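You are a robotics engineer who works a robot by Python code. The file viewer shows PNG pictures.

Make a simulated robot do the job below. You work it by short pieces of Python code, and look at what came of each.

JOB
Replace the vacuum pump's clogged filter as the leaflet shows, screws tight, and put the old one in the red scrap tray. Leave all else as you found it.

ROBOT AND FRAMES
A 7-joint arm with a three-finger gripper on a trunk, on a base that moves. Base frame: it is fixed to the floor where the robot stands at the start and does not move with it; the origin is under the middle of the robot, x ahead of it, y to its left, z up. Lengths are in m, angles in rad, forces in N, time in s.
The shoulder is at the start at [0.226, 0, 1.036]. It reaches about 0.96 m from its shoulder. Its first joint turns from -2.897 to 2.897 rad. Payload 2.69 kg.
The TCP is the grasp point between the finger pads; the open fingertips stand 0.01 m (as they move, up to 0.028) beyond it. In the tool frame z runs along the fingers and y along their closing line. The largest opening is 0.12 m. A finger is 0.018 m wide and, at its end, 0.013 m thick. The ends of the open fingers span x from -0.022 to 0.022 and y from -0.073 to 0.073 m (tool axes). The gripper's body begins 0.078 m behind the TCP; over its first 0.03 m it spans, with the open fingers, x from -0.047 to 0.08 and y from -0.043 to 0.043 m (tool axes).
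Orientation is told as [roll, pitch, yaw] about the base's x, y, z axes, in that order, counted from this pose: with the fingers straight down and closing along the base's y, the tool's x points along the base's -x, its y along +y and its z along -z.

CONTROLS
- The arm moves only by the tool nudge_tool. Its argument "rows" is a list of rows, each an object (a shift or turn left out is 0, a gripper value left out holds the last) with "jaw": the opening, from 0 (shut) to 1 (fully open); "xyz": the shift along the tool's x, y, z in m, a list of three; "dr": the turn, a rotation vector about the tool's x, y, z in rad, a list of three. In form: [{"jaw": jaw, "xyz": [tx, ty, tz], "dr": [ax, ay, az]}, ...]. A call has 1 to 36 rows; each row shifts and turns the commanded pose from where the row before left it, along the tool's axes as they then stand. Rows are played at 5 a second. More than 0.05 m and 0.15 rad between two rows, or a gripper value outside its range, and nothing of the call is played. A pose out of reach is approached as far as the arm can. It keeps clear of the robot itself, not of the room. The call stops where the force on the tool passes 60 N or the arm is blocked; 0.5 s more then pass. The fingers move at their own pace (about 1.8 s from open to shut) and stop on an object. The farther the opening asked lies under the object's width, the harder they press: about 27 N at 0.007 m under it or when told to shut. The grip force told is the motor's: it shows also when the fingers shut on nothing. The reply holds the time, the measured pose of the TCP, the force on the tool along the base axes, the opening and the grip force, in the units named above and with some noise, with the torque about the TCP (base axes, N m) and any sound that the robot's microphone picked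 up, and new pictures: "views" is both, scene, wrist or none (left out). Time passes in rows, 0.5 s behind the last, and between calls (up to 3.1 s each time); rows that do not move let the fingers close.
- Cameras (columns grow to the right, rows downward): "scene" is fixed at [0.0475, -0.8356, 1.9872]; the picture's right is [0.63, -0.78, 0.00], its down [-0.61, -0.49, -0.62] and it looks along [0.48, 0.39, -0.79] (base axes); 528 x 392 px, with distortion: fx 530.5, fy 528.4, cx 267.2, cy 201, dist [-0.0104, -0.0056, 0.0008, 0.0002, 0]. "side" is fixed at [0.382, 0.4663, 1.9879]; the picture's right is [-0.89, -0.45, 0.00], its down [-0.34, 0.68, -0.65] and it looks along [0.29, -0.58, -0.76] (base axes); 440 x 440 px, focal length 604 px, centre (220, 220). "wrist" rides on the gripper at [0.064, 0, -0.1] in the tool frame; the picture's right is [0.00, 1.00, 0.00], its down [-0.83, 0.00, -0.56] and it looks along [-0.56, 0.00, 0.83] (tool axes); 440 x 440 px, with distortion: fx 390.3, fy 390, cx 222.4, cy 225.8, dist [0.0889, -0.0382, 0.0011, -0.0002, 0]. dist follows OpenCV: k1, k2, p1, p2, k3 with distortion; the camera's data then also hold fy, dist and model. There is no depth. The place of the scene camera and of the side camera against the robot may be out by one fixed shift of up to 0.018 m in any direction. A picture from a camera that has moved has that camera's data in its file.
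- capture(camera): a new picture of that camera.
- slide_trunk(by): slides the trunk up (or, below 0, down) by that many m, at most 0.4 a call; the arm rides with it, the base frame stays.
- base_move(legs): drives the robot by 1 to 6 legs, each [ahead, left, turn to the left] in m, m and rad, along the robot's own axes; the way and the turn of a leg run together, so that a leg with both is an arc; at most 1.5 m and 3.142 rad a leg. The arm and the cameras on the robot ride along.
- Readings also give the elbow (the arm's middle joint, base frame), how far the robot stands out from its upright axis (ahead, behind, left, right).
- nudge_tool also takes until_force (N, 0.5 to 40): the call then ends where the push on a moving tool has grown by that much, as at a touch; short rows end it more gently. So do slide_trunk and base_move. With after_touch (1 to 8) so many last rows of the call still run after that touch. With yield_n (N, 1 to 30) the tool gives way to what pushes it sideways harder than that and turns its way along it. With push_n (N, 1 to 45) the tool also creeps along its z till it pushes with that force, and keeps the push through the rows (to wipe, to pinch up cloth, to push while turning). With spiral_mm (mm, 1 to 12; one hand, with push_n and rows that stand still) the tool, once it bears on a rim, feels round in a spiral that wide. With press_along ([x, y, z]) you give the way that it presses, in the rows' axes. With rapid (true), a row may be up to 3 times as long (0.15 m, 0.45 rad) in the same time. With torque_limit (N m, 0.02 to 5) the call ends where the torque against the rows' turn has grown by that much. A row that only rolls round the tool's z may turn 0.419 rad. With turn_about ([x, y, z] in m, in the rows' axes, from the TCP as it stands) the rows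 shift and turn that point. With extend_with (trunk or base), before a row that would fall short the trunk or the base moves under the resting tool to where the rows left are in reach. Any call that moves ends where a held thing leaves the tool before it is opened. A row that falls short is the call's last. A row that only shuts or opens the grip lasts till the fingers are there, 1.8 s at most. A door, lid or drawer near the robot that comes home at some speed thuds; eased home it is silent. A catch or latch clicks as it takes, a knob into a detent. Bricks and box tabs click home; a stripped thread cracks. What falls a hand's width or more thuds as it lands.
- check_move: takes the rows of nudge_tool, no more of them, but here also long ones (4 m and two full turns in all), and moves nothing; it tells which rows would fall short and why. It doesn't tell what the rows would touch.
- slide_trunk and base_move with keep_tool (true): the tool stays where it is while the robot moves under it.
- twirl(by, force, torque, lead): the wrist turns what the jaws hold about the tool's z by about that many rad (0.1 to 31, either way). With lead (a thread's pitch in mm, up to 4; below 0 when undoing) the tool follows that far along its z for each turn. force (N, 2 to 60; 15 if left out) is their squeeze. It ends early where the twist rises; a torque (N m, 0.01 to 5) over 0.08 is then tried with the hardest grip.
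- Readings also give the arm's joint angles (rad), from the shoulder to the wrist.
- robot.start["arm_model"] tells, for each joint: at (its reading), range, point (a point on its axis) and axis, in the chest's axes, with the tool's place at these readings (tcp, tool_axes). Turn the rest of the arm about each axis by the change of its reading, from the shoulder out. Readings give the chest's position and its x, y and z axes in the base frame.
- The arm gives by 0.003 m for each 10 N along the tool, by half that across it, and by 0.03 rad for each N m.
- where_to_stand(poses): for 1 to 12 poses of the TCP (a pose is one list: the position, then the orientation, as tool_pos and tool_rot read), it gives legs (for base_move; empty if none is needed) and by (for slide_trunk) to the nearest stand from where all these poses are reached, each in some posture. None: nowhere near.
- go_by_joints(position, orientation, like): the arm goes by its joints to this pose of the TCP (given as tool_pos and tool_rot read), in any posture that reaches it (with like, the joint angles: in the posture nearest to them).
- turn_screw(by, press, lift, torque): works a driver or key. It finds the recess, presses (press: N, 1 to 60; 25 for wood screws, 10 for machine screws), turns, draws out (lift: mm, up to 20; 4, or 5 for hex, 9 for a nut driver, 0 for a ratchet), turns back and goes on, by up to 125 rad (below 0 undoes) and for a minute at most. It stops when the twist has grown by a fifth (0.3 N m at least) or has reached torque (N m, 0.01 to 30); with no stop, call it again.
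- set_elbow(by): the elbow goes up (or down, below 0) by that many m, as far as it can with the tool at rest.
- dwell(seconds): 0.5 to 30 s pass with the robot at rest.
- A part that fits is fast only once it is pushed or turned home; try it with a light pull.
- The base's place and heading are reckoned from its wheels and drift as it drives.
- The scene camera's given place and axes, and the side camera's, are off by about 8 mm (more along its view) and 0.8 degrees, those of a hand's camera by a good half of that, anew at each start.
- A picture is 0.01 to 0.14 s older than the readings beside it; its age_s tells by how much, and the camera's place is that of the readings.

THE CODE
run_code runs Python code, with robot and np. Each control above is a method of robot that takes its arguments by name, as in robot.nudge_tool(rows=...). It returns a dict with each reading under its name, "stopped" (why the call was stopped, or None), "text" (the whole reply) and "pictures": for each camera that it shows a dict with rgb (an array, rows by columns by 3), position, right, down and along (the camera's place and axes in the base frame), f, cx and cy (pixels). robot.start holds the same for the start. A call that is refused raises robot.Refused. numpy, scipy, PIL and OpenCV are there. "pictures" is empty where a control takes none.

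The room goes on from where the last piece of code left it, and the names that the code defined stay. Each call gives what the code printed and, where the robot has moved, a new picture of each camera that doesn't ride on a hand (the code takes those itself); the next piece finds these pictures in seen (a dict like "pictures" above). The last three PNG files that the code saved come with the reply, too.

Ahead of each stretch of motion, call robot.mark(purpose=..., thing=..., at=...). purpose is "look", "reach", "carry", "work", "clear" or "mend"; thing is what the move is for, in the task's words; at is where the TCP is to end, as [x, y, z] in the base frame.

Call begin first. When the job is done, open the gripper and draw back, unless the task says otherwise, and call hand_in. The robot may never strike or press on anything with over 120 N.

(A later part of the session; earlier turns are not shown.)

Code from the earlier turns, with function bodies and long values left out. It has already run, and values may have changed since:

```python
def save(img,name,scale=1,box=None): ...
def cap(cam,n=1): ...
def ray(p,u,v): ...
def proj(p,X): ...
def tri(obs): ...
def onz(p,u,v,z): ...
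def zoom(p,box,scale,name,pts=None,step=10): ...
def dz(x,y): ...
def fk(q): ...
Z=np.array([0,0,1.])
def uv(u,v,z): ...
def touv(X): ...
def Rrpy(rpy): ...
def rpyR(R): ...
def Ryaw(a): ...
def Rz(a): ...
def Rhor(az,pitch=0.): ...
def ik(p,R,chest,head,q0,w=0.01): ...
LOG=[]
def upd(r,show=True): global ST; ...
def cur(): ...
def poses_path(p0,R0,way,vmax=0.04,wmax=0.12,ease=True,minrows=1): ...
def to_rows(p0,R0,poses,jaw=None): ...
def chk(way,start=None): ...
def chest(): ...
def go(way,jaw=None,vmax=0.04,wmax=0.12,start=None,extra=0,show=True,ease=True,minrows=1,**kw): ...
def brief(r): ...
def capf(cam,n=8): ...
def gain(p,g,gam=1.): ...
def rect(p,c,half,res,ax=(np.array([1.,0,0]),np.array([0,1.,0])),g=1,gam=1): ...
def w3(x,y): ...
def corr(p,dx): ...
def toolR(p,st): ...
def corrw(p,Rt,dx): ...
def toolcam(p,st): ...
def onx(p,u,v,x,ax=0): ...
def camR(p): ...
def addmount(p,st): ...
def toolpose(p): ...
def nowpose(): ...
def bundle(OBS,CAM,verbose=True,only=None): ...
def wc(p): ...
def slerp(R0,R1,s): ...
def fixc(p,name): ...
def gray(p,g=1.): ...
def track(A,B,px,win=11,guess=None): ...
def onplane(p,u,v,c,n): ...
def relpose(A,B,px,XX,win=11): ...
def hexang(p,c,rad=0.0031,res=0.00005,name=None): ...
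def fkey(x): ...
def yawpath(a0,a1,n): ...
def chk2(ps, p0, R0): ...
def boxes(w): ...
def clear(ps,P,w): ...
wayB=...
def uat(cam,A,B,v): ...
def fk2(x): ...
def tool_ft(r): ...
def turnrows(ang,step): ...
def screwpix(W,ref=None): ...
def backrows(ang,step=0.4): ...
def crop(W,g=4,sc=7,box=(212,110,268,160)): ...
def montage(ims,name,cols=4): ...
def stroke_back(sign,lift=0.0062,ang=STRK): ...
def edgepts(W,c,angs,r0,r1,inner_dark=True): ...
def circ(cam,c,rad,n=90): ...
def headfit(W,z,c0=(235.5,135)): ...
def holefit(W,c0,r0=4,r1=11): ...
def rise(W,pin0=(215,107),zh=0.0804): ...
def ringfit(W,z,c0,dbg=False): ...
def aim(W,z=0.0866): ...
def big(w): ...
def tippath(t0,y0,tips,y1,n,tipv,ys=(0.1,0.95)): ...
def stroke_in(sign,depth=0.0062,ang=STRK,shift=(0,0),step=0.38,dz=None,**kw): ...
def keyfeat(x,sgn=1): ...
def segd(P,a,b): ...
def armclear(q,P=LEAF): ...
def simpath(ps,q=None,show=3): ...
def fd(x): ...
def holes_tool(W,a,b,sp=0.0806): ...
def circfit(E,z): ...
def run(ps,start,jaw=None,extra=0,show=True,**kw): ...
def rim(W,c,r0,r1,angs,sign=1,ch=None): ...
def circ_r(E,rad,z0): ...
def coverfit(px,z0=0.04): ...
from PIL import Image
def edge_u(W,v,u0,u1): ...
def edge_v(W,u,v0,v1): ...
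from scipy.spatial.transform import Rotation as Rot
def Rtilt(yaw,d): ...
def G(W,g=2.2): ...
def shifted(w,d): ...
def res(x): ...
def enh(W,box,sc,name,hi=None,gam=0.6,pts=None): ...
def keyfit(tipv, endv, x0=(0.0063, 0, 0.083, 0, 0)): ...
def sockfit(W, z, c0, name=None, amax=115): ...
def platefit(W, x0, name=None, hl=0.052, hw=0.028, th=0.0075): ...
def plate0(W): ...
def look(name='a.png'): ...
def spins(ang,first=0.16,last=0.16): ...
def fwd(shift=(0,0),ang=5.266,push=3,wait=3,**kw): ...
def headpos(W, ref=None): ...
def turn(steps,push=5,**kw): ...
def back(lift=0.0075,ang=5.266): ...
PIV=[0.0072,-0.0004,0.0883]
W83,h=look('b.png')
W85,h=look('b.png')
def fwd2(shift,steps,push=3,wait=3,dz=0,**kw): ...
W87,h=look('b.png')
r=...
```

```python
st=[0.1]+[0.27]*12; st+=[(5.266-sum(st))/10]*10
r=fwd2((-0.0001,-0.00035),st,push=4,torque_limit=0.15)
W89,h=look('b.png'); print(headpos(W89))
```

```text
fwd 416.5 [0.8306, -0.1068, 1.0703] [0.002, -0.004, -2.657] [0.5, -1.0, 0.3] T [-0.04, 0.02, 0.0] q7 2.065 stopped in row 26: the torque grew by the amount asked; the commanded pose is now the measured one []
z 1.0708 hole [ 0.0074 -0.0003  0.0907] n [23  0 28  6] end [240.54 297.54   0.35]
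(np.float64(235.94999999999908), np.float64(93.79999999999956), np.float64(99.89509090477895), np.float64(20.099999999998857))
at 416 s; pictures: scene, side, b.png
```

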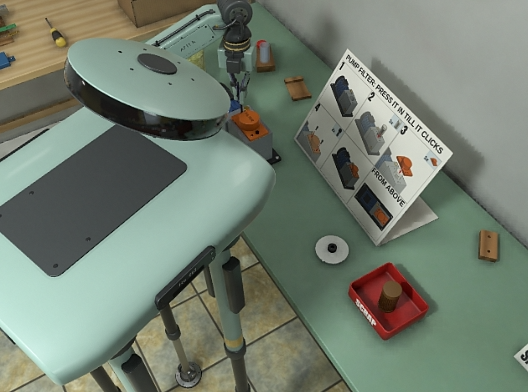

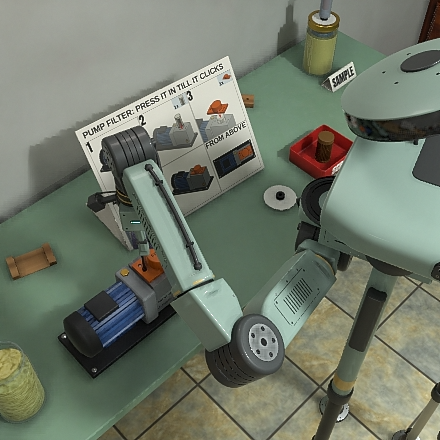

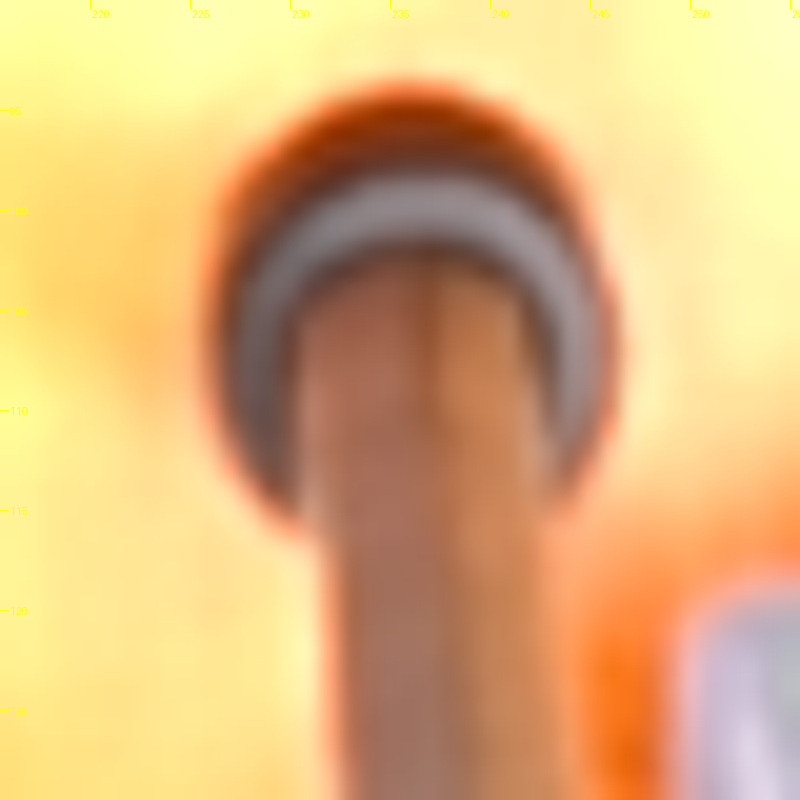

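```python
for l in LOG:
    if l['clock']<38:
        print(l['clock'],l['tool_pos'],l['tool_rot'],'w',l['gripper_width'],l['grasp_force'],'q',np.round(l['joint angles'],2),l['robot x, y, heading'],(l['stopped'] or '')[:40])
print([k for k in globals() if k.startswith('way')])
for p,R in wayB: print(p.round(4),rpyR(R).round(3),R[:,2].round(2))
Image.fromarray(np.vstack([np.hstack([G(globals()['W%d'%k]) for k in ks]) for ks in ((4,5,6,7),(8,9,10,11),(12,13,14,15))])).save('m.png')
```

```text
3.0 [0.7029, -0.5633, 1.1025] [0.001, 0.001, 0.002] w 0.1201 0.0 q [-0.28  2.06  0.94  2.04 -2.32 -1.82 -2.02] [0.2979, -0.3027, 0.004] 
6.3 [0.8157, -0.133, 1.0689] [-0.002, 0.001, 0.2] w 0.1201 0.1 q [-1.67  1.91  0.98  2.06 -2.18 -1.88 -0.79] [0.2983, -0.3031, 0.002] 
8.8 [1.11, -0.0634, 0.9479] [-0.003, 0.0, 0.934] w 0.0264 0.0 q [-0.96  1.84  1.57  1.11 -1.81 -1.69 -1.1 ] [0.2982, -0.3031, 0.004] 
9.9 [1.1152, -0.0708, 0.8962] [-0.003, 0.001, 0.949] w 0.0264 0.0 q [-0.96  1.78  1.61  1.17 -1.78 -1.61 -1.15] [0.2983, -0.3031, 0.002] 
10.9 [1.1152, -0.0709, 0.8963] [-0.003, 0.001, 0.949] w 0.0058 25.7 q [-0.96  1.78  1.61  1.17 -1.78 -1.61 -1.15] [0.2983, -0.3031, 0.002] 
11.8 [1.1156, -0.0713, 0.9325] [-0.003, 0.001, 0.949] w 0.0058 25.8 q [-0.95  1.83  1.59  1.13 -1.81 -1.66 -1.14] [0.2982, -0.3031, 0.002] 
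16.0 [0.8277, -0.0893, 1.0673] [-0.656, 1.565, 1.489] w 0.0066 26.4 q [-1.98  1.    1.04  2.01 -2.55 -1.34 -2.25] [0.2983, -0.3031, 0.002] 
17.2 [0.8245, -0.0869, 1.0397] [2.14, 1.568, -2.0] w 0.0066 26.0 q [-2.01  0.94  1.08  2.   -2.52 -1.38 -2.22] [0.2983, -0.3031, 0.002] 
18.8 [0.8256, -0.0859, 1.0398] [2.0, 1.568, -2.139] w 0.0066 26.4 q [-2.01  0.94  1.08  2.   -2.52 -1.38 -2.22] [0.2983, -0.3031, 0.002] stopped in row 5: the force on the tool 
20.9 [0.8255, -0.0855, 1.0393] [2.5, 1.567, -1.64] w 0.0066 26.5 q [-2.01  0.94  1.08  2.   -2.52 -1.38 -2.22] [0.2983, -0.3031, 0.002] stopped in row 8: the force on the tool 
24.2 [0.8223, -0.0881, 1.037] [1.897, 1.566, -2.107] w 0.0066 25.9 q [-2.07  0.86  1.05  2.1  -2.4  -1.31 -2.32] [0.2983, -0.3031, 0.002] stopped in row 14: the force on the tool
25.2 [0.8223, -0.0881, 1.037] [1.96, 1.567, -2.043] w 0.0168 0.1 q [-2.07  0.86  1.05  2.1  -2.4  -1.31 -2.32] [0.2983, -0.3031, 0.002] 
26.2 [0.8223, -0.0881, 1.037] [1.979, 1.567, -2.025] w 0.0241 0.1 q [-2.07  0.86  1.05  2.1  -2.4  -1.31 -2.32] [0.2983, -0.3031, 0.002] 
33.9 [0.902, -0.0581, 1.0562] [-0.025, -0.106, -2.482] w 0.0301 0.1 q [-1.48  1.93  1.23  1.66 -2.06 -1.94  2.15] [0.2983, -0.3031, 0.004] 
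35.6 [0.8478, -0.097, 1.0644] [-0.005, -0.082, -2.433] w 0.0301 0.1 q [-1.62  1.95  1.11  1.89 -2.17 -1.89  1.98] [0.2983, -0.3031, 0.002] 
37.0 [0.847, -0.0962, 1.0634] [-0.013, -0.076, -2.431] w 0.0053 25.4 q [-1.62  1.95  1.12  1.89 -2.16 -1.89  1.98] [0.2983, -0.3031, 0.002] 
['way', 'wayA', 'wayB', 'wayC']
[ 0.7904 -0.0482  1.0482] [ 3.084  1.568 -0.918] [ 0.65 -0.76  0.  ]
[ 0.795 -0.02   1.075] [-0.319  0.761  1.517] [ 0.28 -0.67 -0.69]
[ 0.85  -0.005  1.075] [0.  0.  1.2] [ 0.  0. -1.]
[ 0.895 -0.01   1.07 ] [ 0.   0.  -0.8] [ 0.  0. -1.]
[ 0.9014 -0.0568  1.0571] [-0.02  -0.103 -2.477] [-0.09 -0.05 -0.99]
at 416 s; pictures: m.png
```

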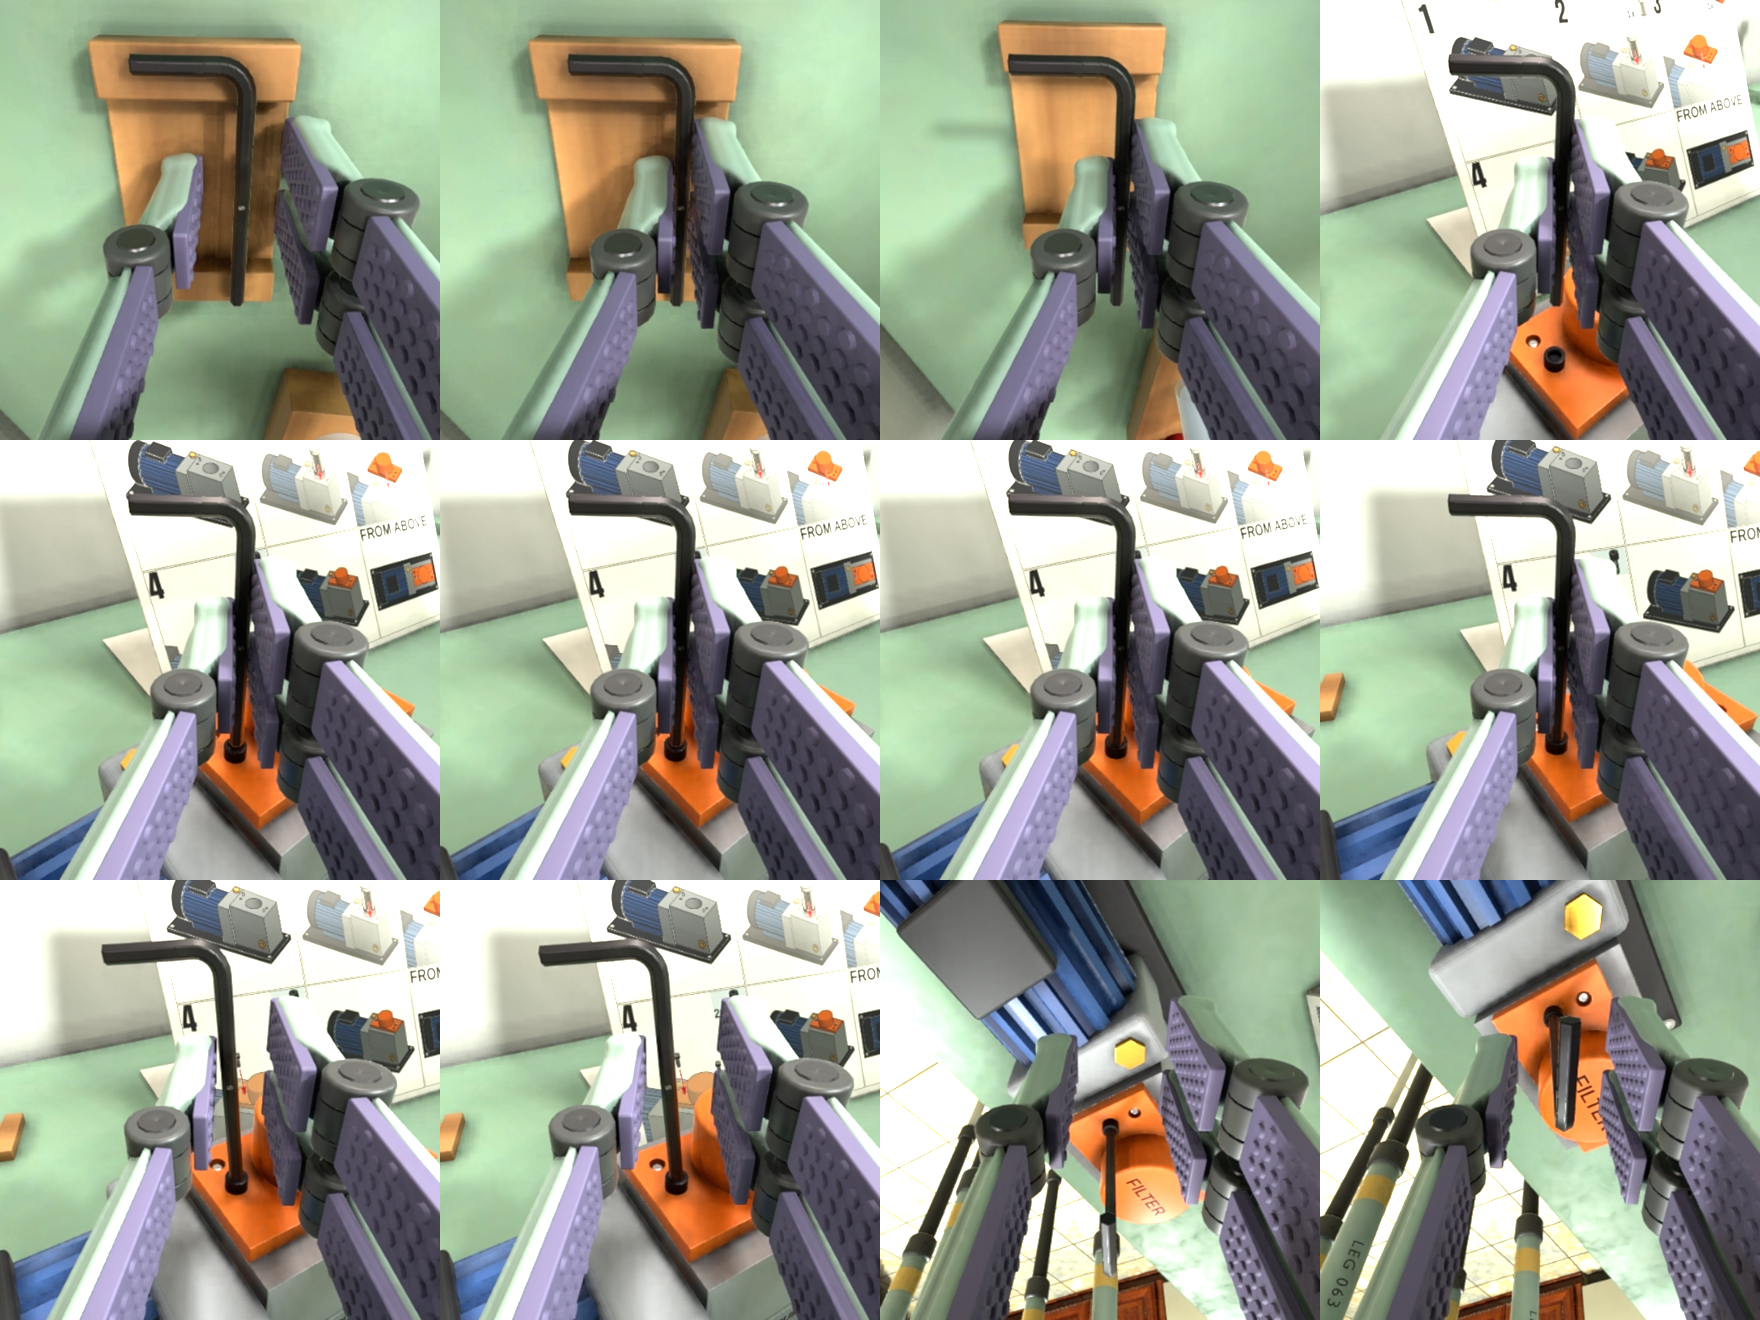

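```python
r=back(lift=0.0062,ang=4.189+0.035)
W90,h=look(); print(headpos(W90))
```

```text
back 420.7 [0.8373, -0.0952, 1.0789] [0.003, 0.007, 1.567] [0.1, 0.2, -0.7] q7 -2.025 None []
z 1.0789 hole [0.0114 0.0006 0.0879] n [13  0 17  5] end [240.67 297.2    0.23]
(np.float64(234.4499999999992), np.float64(87.89999999999989), np.float64(91.37017291076636), np.float64(19.69999999999888))
at 421 s; pictures: scene, side, a.png
```

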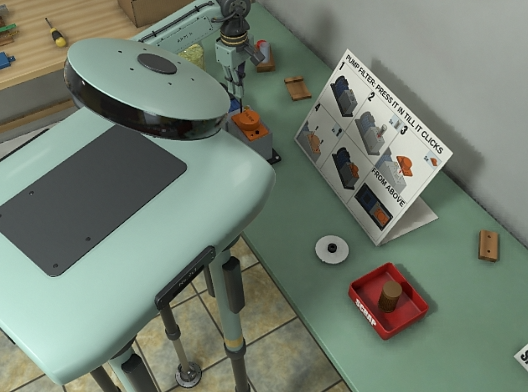

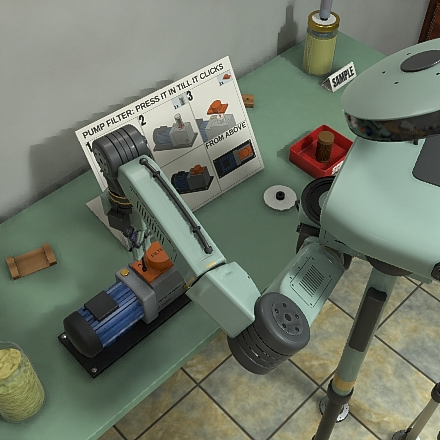

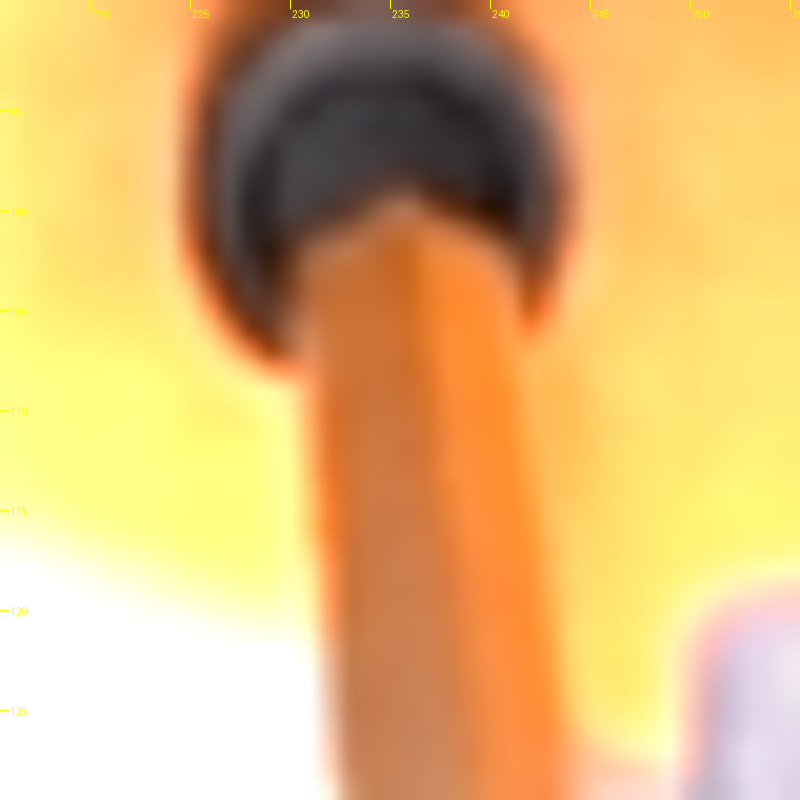

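```python
r=fwd2((0.0011,-0.00025),[],push=5,wait=6,dz=-0.001)
W91,h=look('b.png'); print(headpos(W91))
```

```text
fwd 422.5 [0.8376, -0.0968, 1.0715] [0.0, 0.007, 1.564] [-0.1, -0.4, 5.9] T [-0.02, -0.03, 0.03] q7 -2.03 None []
z 1.0705 hole [ 0.0069 -0.0004  0.0907] n [13  0 19  6] end [240.62 297.19   0.22]
(np.float64(235.14999999999912), np.float64(94.49999999999952), np.float64(99.1943050552279), np.float64(20.099999999998857))
at 423 s; pictures: scene, side, b.png
```

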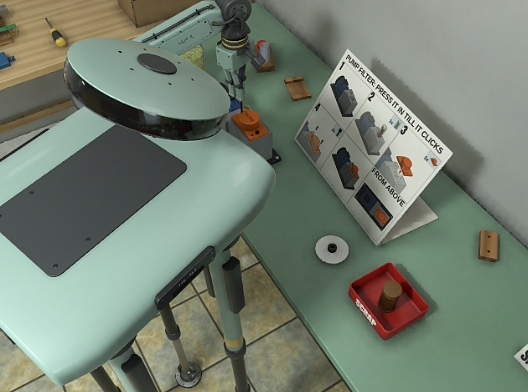

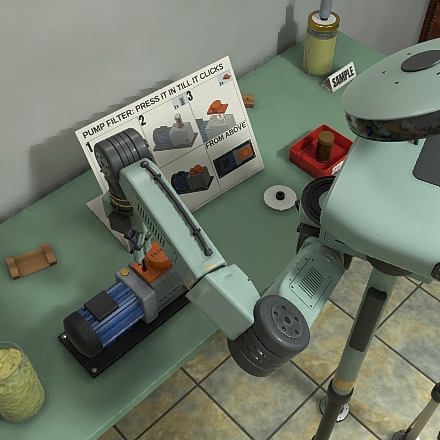

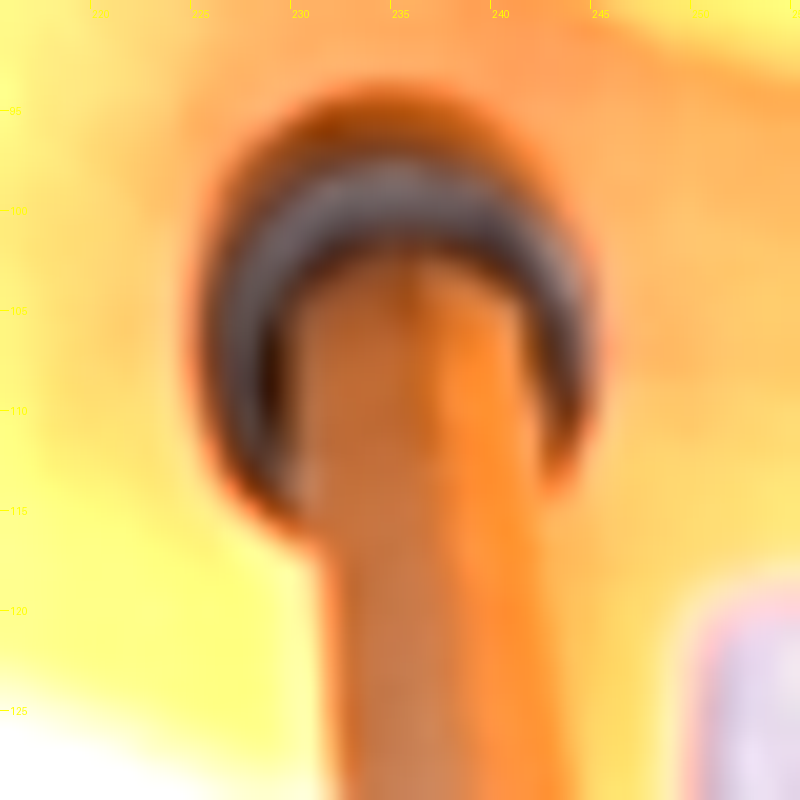

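```python
r=turn([0.05]*6+[0.035]*11+[0.02,0,0,0],torque_limit=0.62); print(r['text'])
W92,h=look('b.png')
zoom(gain(W92,2.5),(200,90,300,330),4,'a.png')
```

```text
turn 429.0 [0.8423, -0.0975, 1.07] [-0.008, 0.003, 0.884] [0.1, -1.3, 2.7] T [-0.1, -0.22, 0.59] q7 -1.436 w 0.0055 None []
clock: 429.0
tool_pos: [0.8423, -0.0975, 1.07]
tool_rot: [-0.008, 0.003, 0.884]
wrist_force: [0.1, -1.3, 2.7]
mean force: [0.1, -1.24, 5.04]
ft_torque: [-0.1, -0.22, 0.59]
gripper_width: 0.0055
grasp_force: 25.3
joint angles: [-1.578, 1.799, 0.974, 1.955, -2.049, -1.998, -1.436]
elbow: [0.5509, 0.0445, 1.1382]
joints allow a turn about the tool's z of: [4.363, -0.873]
trunk travel left (down, up): [-0.616, -0.002]
robot x, y, heading: [0.2983, -0.3031, 0.002]
stands out: [0.591, 0.306, 0.417, 0.306]
chest position: [0.4265, -0.3027, 1.0384]
chest axes: [[1.0, 0.0026, 0.0002], [-0.0026, 1.0, 0.0001], [-0.0002, -0.0001, 1.0]]
z 1.0706 hole [0.0075 0.0009 0.0902] n [ 8  0 16 18] end [245.66 297.6    0.17]
at 429 s; pictures: scene, side, b.png, a.png
```

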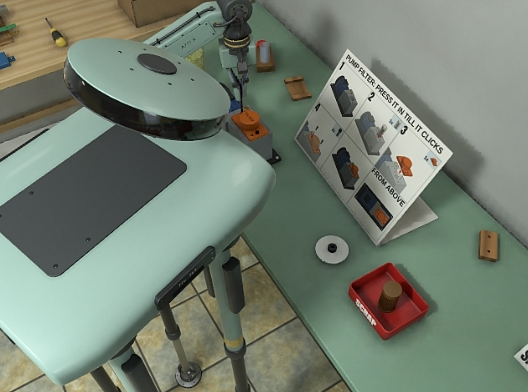

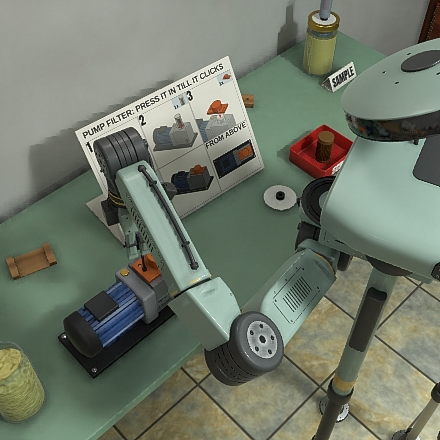

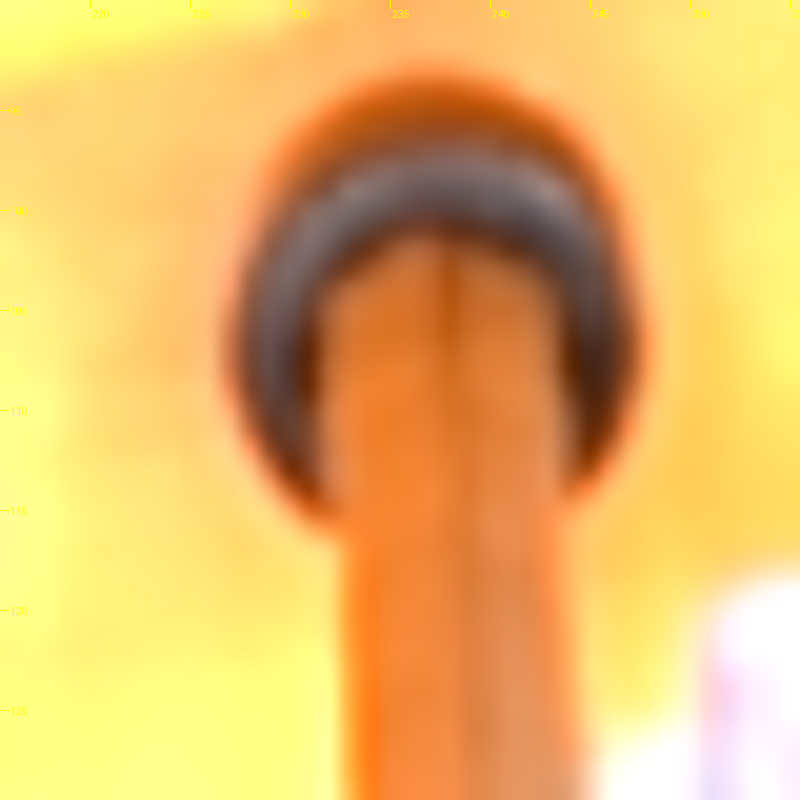

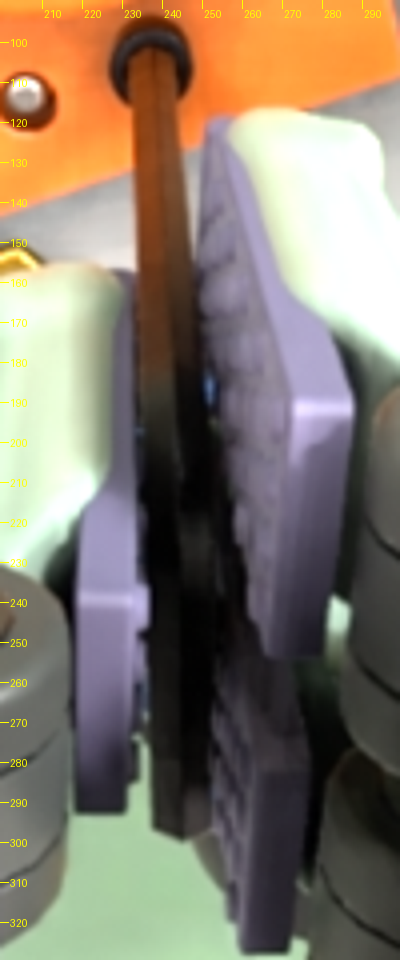

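```python
p0,R0=cur()
azK=np.radians(53); axL=np.array([0.8361,-0.1042,0.982])
def keypts(az,lean):
    d=np.array([np.cos(az),np.sin(az),0]); up=np.cos(lean)*Z+np.sin(lean)*d; s=np.cos(lean)*d-np.sin(lean)*Z
    return np.array([axL+up*t for t in np.linspace(0,0.093,32)]+[axL+up*0.093+s*t for t in np.linspace(0,0.032,12)])
KP=np.r_[keypts(azK,np.radians(6)),keypts(azK,0)]
dome=np.array([[0.8227+r_*np.cos(a),-0.1419+r_*np.sin(a),1.008] for r_ in (0,0.013,0.026) for a in np.linspace(0,6.28,24)])
RH=Rhor(np.radians(-38)); pH=np.array([axL[0],axL[1],1.037])-0.0212*RH[:,2]
print(pH,RH.round(2))
Rs=R0@Rot.from_rotvec([0,0,-0.07]).as_matrix()
b=-RH[:,2]
way=[(p0+np.array([0,0,0.022]),Rs),(p0+np.array([0,0,0.044])+0.003*b,slerp(Rs,RH,0.10)),(pH+0.018*b+np.array([0.004,0.004,0.078]),slerp(Rs,RH,0.42)),(pH+0.042*b+np.array([0,0,0.038]),slerp(Rs,RH,0.78)),(pH+0.036*b+np.array([0,0,0.004]),slerp(Rs,RH,0.98)),(pH+0.02*b,RH)]
ps=poses_path(p0,Rs,way,vmax=0.02,wmax=0.12)
print(len(ps)); chk2(ps,p0,R0); simpath(ps,show=2)
print(clear(ps,KP,0.03)); print(clear(ps,dome,0.03))
```

```text
[ 0.8194 -0.0911  1.037 ] [[-0.   -0.62  0.79]
 [-0.   -0.79 -0.62]
 [ 1.   -0.   -0.  ]]
20
20 would fall short: row 15 (row 15: the arm would meet the robot's body; short by 0.003 m and 0.052 rad; another posture of the arm reaches the last pose; with extend_with the robot looks for a place from which the rows are in reach)
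0 [-1.58  1.83  0.97  1.93 -2.07 -2.   -1.49] 0.0 elb [0.505 0.224 1.148] tcp [0.826 0.191 1.08 ] clr 0.261
2 [-1.6   1.84  0.93  1.83 -2.17 -2.   -1.55] 0.0 elb [0.5   0.221 1.153] tcp [0.824 0.192 1.112] clr 0.292
4 [-1.66  1.77  0.91  1.8  -2.27 -1.94 -1.65] 0.0 elb [0.477 0.221 1.129] tcp [0.816 0.194 1.115] clr 0.32
6 [-1.74  1.68  0.89  1.8  -2.35 -1.87 -1.74] 0.0 elb [0.448 0.216 1.099] tcp [0.801 0.198 1.115] clr 0.331
8 [-1.82  1.59  0.89  1.81 -2.42 -1.79 -1.84] 0.0 elb [0.42  0.206 1.066] tcp [0.787 0.2   1.115] clr 0.331
10 [-1.9   1.48  0.9   1.86 -2.48 -1.69 -1.93] 0.0 elb [0.393 0.19  1.026] tcp [0.777 0.201 1.108] clr 0.331
12 [-2.    1.35  0.93  1.93 -2.5  -1.57 -2.02] 0.0 elb [0.369 0.166 0.979] tcp [0.767 0.202 1.093] clr 0.331
14 [-2.1   1.21  0.99  2.02 -2.5  -1.45 -2.1 ] 0.0 elb [0.353 0.135 0.929] tcp [0.763 0.203 1.076] clr 0.331
16 [-2.21  1.07  1.07  2.11 -2.48 -1.31 -2.19] 0.0 elb [0.346 0.097 0.879] tcp [0.764 0.202 1.056] clr 0.331
18 [-2.32  0.94  1.18  2.21 -2.42 -1.16 -2.28] 0.0 elb [0.348 0.058 0.836] tcp [0.774 0.199 1.039] clr 0.331
19 [-2.32  0.93  1.2   2.23 -2.4  -1.13 -2.29] 0.0 elb [0.351 0.058 0.832] tcp [0.783 0.196 1.037] clr 0.331
[14 13 15 17 17 15 16 20 23 24 24 24 25 27 27 28 30 30 24 15]
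[45 63 78 79 79 79 80 80 79 77 74 69 63 57 51 44 35 26 14  7]
at 429 s; pictures: scene, side
```

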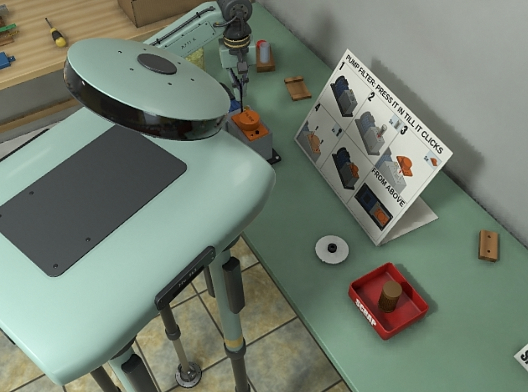

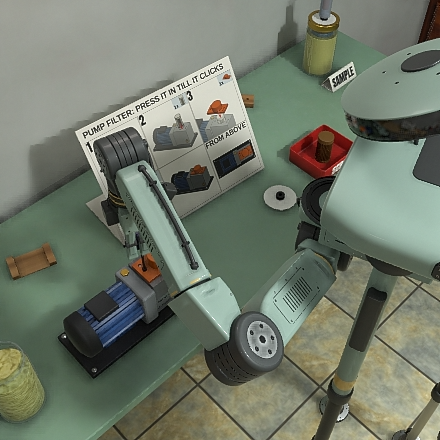

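```python
def mk(az,b1,b2,b3,s3=0.80):
    RH=Rhor(np.radians(az)); pH=np.array([axL[0],axL[1],1.037])-0.0212*RH[:,2]; b=-RH[:,2]
    way=[(p0+np.array([0,0,0.022]),Rs),(p0+np.array([0,0,0.043])+0.003*b,slerp(Rs,RH,0.10)),(pH+b1*b+np.array([0.004,0.004,0.072]),slerp(Rs,RH,0.45)),(pH+b2*b+np.array([0,0,0.036]),slerp(Rs,RH,s3)),(pH+b3*b+np.array([0,0,0.006]),slerp(Rs,RH,0.98)),(pH+0.016*b+np.array([0,0,0.001]),RH)]
    return poses_path(p0,Rs,way,vmax=0.02,wmax=0.12),pH,RH
for args in [(-38,0.012,0.028,0.024),(-40,0.012,0.028,0.024),(-42,0.012,0.03,0.026)]:
    ps,pH,RH=mk(*args); print(args); chk2(ps+[(pH,RH),(pH+[0,0,0.03],RH)],p0,R0); print(clear(ps,KP,0.03),clear(ps,dome,0.03))
```

```text
(-38, 0.012, 0.028, 0.024)
22 would fall short: row 16 (row 16: the arm would meet the robot's body; short by 0.007 m and 0.105 rad; another posture of the arm reaches the last pose; with extend_with the robot looks for a place from which the rows are in reach)
[14 13 15 16 16 14 13 13 14 15 15 13 12 13 14 14 15 18 18 12] [45 63 76 78 77 76 75 73 71 69 65 61 55 50 44 37 30 22 13  8]
(-40, 0.012, 0.028, 0.024)
22 would fall short: row 16 (row 16: the arm would meet the robot's body; short by 0.004 m and 0.052 rad; another posture of the arm reaches the last pose; with extend_with the robot looks for a place from which the rows are in reach)
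[14 13 15 16 16 14 13 13 14 15 15 13 12 12 13 13 14 18 18 12] [45 62 76 78 77 76 75 74 72 69 66 61 56 50 44 38 31 22 14  8]
(-42, 0.012, 0.03, 0.026)
22 would fall short: row 17 (row 17: the arm would meet the robot's body; short by 0.009 m and 0.105 rad; another posture of the arm reaches the last pose; with extend_with the robot looks for a place from which the rows are in reach)
[14 13 15 16 16 14 13 13 14 15 15 13 12 13 14 15 16 19 18 12] [45 62 76 78 78 77 76 74 72 70 67 62 57 52 46 39 32 23 14  8]
at 429 s; pictures: scene, side
```

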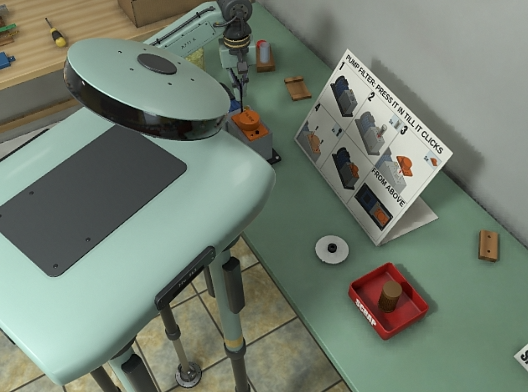

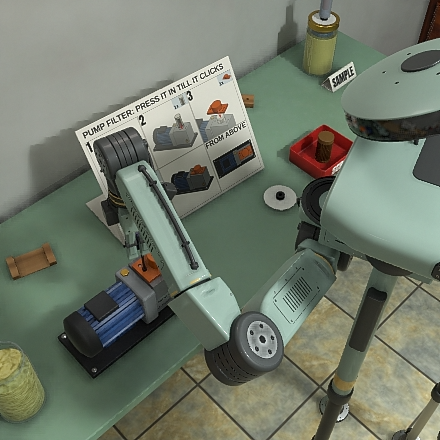

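```python
def mk2(az,azm,b1,b2,b3,wmax=0.12,s3=0.80):
    RH=Rhor(np.radians(az)); pH=np.array([axL[0],axL[1],1.037])-0.0212*RH[:,2]; b=-RH[:,2]
    RM=Rhor(np.radians(azm)); pM=np.array([axL[0],axL[1],1.037])-0.0212*RM[:,2]; bm=-RM[:,2]
    RN=Rhor(np.radians((azm+az)/2)); pN=(pM+pH)/2; bn=-RN[:,2]
    way=[(p0+np.array([0,0,0.022]),Rs),(p0+np.array([0,0,0.043])+0.003*b,slerp(Rs,RM,0.10)),(pM+b1*bm+np.array([0.004,0.004,0.074]),slerp(Rs,RM,0.45)),(pM+b2*bm+np.array([0,0,0.036]),slerp(Rs,RM,s3)),(pN+b3*bn+np.array([0,0,0.006]),slerp(Rs,RN,0.98)),(pH+0.016*b+np.array([0,0,0.001]),RH)]
    return poses_path(p0,Rs,way,vmax=0.02,wmax=wmax),pH,RH
for args in [(-39,-39,0.014,0.03,0.026,0.08),(-39,-47,0.014,0.03,0.026),(-39,-52,0.014,0.03,0.026),(-39,-58,0.014,0.03,0.026),(-43,-52,0.014,0.03,0.026),(-49,-49,0.014,0.03,0.026)]:
    ps,pH,RH=mk2(*args); print(args); chk2(ps+[(pH,RH),(pH+[0,0,0.03],RH)],p0,R0); print(clear(ps,KP,0.03).min(),clear(ps,dome,0.03).min())
```

```text
(-39, -39, 0.014, 0.03, 0.026, 0.08)
30 would fall short: row 25 (row 25: the arm would meet the robot's body; short by 0.006 m and 0.087 rad; another posture of the arm reaches the last pose; with extend_with the robot looks for a place from which the rows are in reach)
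12 8
(-39, -47, 0.014, 0.03, 0.026)
22 would fall short: row 17 (row 17: the arm would meet the robot's body; short by 0.009 m and 0.105 rad; another posture of the arm reaches the last pose; with extend_with the robot looks for a place from which the rows are in reach)
12 8
(-39, -52, 0.014, 0.03, 0.026)
22 would fall short: row 18 (row 18: the arm would meet the robot's body; short by 0.008 m and 0.105 rad; another posture of the arm reaches the last pose; with extend_with the robot looks for a place from which the rows are in reach)
10 8
(-39, -58, 0.014, 0.03, 0.026)
22 would fall short: row 18 (row 18: the arm would meet the robot's body; short by 0.006 m and 0.087 rad; another posture of the arm reaches the last pose; with extend_with the robot looks for a place from which the rows are in reach)
7 8
(-43, -52, 0.014, 0.03, 0.026)
22 would fall short: row 18 (row 18: the arm would meet the robot's body; short by 0.008 m and 0.105 rad; another posture of the arm reaches the last pose; with extend_with the robot looks for a place from which the rows are in reach)
10 8
(-49, -49, 0.014, 0.03, 0.026)
21 would fall short: row 17 (row 17: the arm would meet the robot's body; short by 0.003 m and 0.035 rad; another posture of the arm reaches the last pose; with extend_with the robot looks for a place from which the rows are in reach)
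11 9
at 429 s; pictures: scene, side
```

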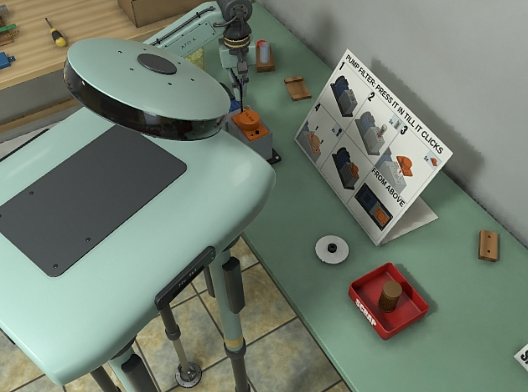

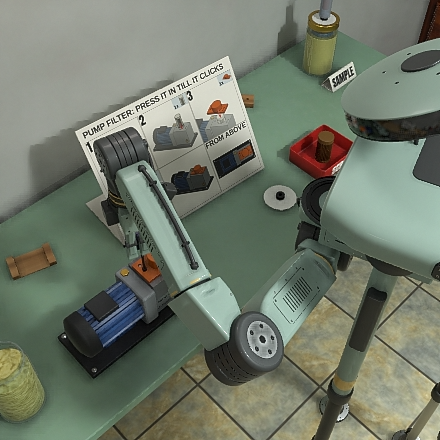

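```python
robot.mark(purpose='clear',thing='hex key, left standing in the socket for a new grip',at=[0.842,-0.0975,1.071])
r=robot.nudge_tool(rows=[{'dr':[0,0,-0.045]},{'dr':[0,0,-0.04],'xyz':[0,0,-0.001]},{},{'jaw':0.25}],turn_about=PIV); upd(r,show=False); print(r['text'])
W93=capf('wrist',12)
zoom(gain(W93,2.5),(150,60,350,360),3,'a.png')
```

```text
clock: 430.3
tool_pos: [0.841, -0.0974, 1.0716]
tool_rot: [-0.006, 0.004, 0.943]
wrist_force: [0.4, -0.5, 0.1]
mean force: [0.42, -0.3, 0.06]
ft_torque: [0.01, -0.01, -0.02]
gripper_width: 0.0301
grasp_force: 0.0
joint angles: [-1.62, 1.862, 1.014, 1.955, -2.086, -1.937, -1.459]
elbow: [0.5424, 0.0369, 1.159]
joints allow a turn about the tool's z of: [4.363, -0.524]
trunk travel left (down, up): [-0.616, -0.002]
robot x, y, heading: [0.2983, -0.3031, 0.002]
stands out: [0.59, 0.306, 0.414, 0.306]
chest position: [0.4267, -0.3026, 1.0383]
chest axes: [[1.0, 0.0026, 0.0], [-0.0026, 1.0, 0.0], [0.0, 0.0, 1.0]]
at 430 s; pictures: scene, side, a.png
```

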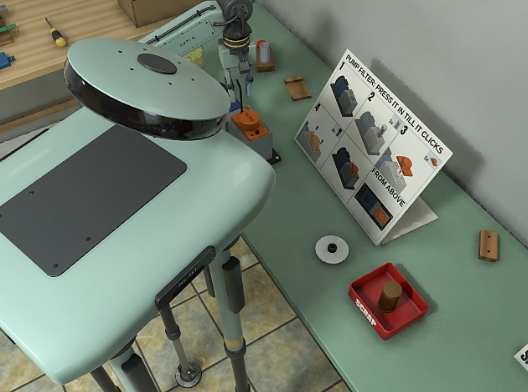

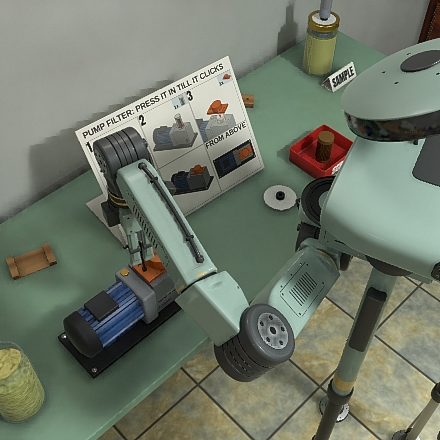

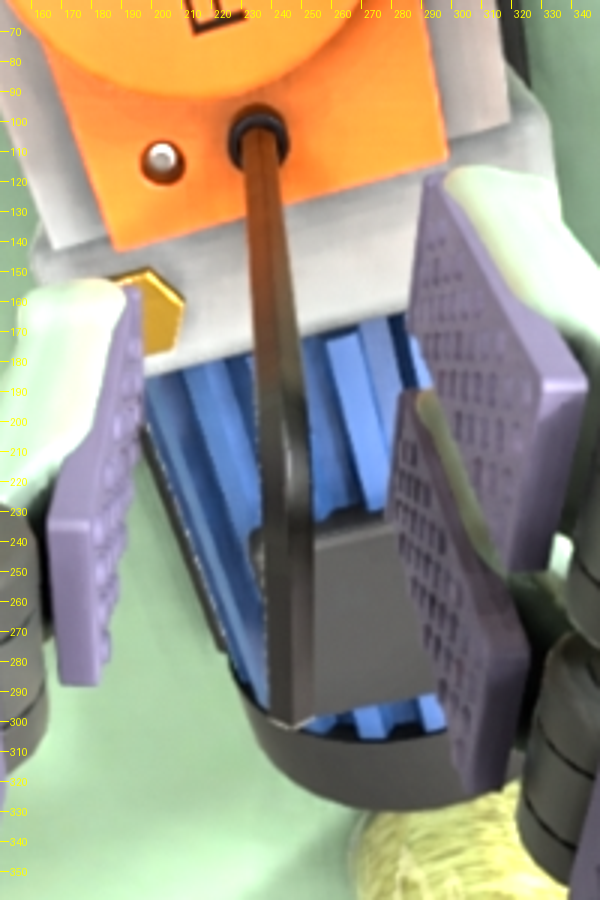

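```python
p0,R0=cur(); Rs=R0
azK=np.radians(54); KP=np.r_[keypts(azK,np.radians(6)),keypts(azK,0)]
for args in [(-38,-38,0.014,0.03,0.026),(-38,-44,0.016,0.032,0.028)]:
    ps,pH,RH=mk2(*args); print(args); chk2(ps+[(pH,RH),(pH+[0,0,0.03],RH)],p0,R0); print(clear(ps,KP,0.03),clear(ps,dome,0.03).min())
simpath(ps,show=2)
```

```text
(-38, -38, 0.014, 0.03, 0.026)
22 would fall short: row 17 (row 17: the arm would meet the robot's body; short by 0.01 m and 0.122 rad; another posture of the arm reaches the last pose; with extend_with the robot looks for a place from which the rows are in reach)
[15 14 17 18 17 15 14 15 17 18 17 16 14 15 15 15 17 20 19 12] 8
(-38, -44, 0.016, 0.032, 0.028)
22 would fall short: row 17 (row 17: the arm would meet the robot's body; short by 0.005 m and 0.052 rad; another posture of the arm reaches the last pose; with extend_with the robot looks for a place from which the rows are in reach)
[15 14 17 18 16 14 14 16 17 18 17 15 14 15 15 16 18 21 19 12] 8
0 [-1.62  1.88  1.    1.93 -2.1  -1.95 -1.45] 0.0 elb [0.496 0.216 1.165] tcp [0.825 0.191 1.081] clr 0.262
2 [-1.63  1.88  0.96  1.82 -2.21 -1.96 -1.5 ] 0.0 elb [0.493 0.213 1.168] tcp [0.823 0.191 1.113] clr 0.292
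4 [-1.68  1.81  0.95  1.79 -2.3  -1.91 -1.59] 0.0 elb [0.473 0.215 1.144] tcp [0.815 0.194 1.114] clr 0.318
6 [-1.75  1.73  0.95  1.77 -2.39 -1.85 -1.68] 0.0 elb [0.447 0.212 1.115] tcp [0.803 0.199 1.113] clr 0.331
8 [-1.82  1.64  0.95  1.78 -2.47 -1.78 -1.76] 0.0 elb [0.422 0.205 1.083] tcp [0.793 0.203 1.111] clr 0.331
10 [-1.89  1.54  0.97  1.82 -2.53 -1.68 -1.85] 0.0 elb [0.397 0.193 1.046] tcp [0.785 0.204 1.106] clr 0.331
12 [-1.98  1.42  1.01  1.88 -2.57 -1.57 -1.93] 0.0 elb [0.373 0.174 1.002] tcp [0.778 0.204 1.092] clr 0.331
14 [-2.08  1.29  1.06  1.96 -2.59 -1.44 -2.01] 0.0 elb [0.354 0.147 0.956] tcp [0.774 0.205 1.076] clr 0.331
16 [-2.19  1.17  1.14  2.06 -2.58 -1.29 -2.09] 0.0 elb [0.34  0.111 0.91 ] tcp [0.775 0.204 1.059] clr 0.331
18 [-2.32  1.05  1.25  2.19 -2.53 -1.11 -2.18] 0.0 elb [0.33  0.066 0.868] tcp [0.779 0.199 1.041] clr 0.331
19 [-2.35  1.03  1.28  2.24 -2.49 -1.04 -2.2 ] 0.0 elb [0.328 0.058 0.863] tcp [0.787 0.194 1.038] clr 0.331
at 430 s; pictures: scene, side
```

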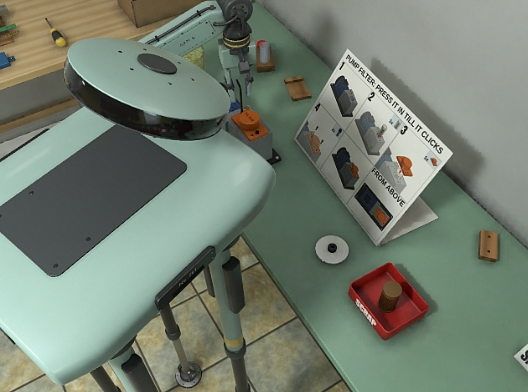

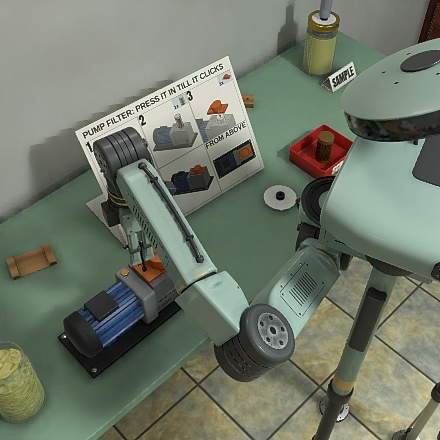

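```python
ps,pH,RH=mk2(-38,-41,0.018,0.035,0.03)
print(clear(ps,KP,0.03))
robot.mark(purpose='reach',thing='hex key, from the side',at=[float(x) for x in pH])
r=run(ps[:13],(p0,R0))
p1,R1=cur()
chk2(ps[13:]+[(pH,RH),(pH+[0,0,0.03],RH)],p1,R1)
W94=capf('wrist',8); Image.fromarray(G(W94)).resize((880,880),Image.BICUBIC).save('c.png')
```

```text
[15 14 17 18 16 14 14 16 18 19 19 17 18 19 19 20 21 24 20 12]
t 433.4 pos [0.7973, -0.069, 1.0916] rot [-0.528, 0.996, 1.494] F [0.8, 0.3, -0.1] T [0.03, 0.02, 0.02] w 0.0301 g 0.0
  q [-2.016, 1.431, 1.014, 1.909, -2.574, -1.536, -1.937] elbow [0.3979, 0.0343, 1.0073] chest [0.4267, -0.3027, 1.0384] stopped None {"joints allow a turn about the tool's z of": [5.411, -0.349]}
  err [-0.4 -0.1 -1.2] mm 13 rows
9 every row is in reach
at 433 s; pictures: scene, side, c.png
```

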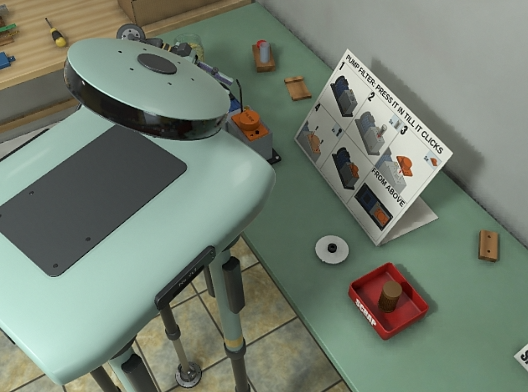

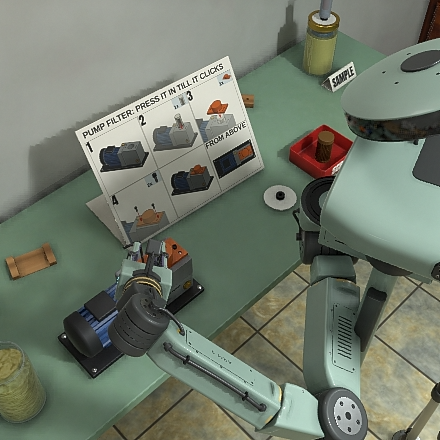

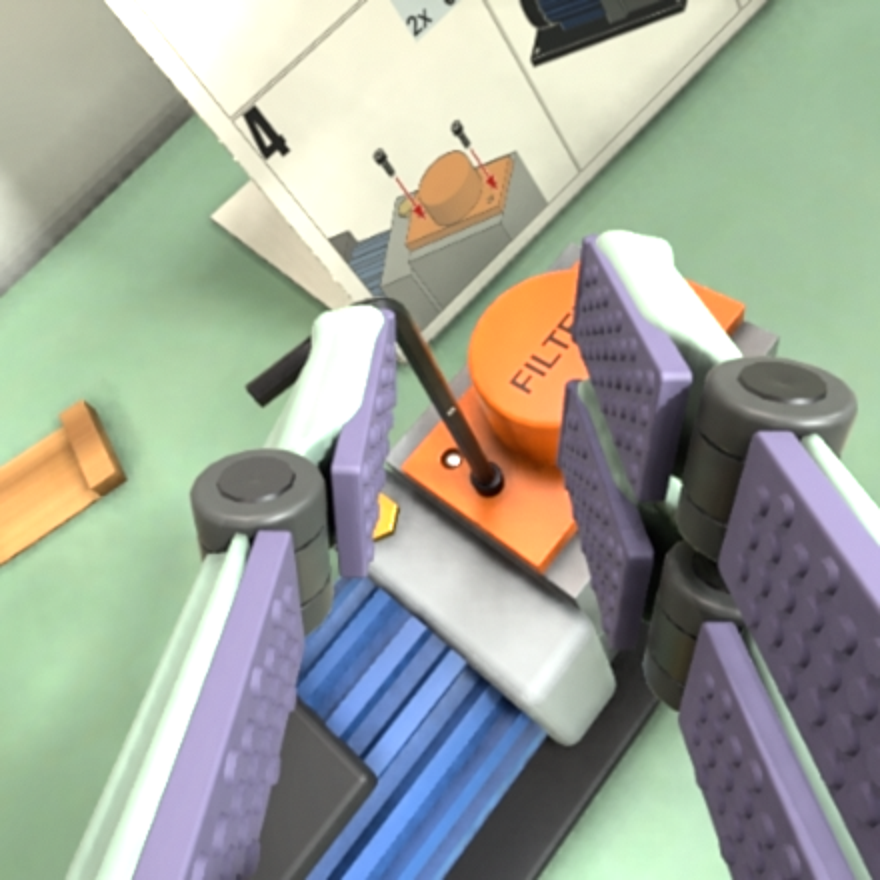

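```python
r=run(ps[13:],(p1,R1),extra=1)
W95=capf('wrist',12)
p,R=toolpose(W95); w=wc(W95)
pts=[tuple(x) for x in proj(w,keypts(azK,np.radians(6))[::3])]
zoom(gain(W95,2.2),(60,0,400,400),3,'c.png',pts=pts,step=20)
print(p,R.round(3))
```

```text
t 436.1 pos [0.8083, -0.0813, 1.0374] rot [-1.952, 1.567, 0.533] F [0.2, 0.5, -0.1] T [0.0, 0.02, 0.01] w 0.0301 g 0.0
  q [-1.998, 0.597, 0.78, 2.241, -2.114, -1.41, -2.56] elbow [0.456, -0.0915, 0.7542] chest [0.4267, -0.3026, 1.0379] stopped None {"joints allow a turn about the tool's z of": [5.585, 0.0]}
  err [ 1.5 -0.  -0.6] mm 8 rows
[ 0.8102 -0.0803  1.0395] [[-0.005 -0.61   0.793]
 [-0.002 -0.793 -0.61 ]
 [ 1.    -0.005  0.003]]
at 436 s; pictures: scene, side, c.png
```

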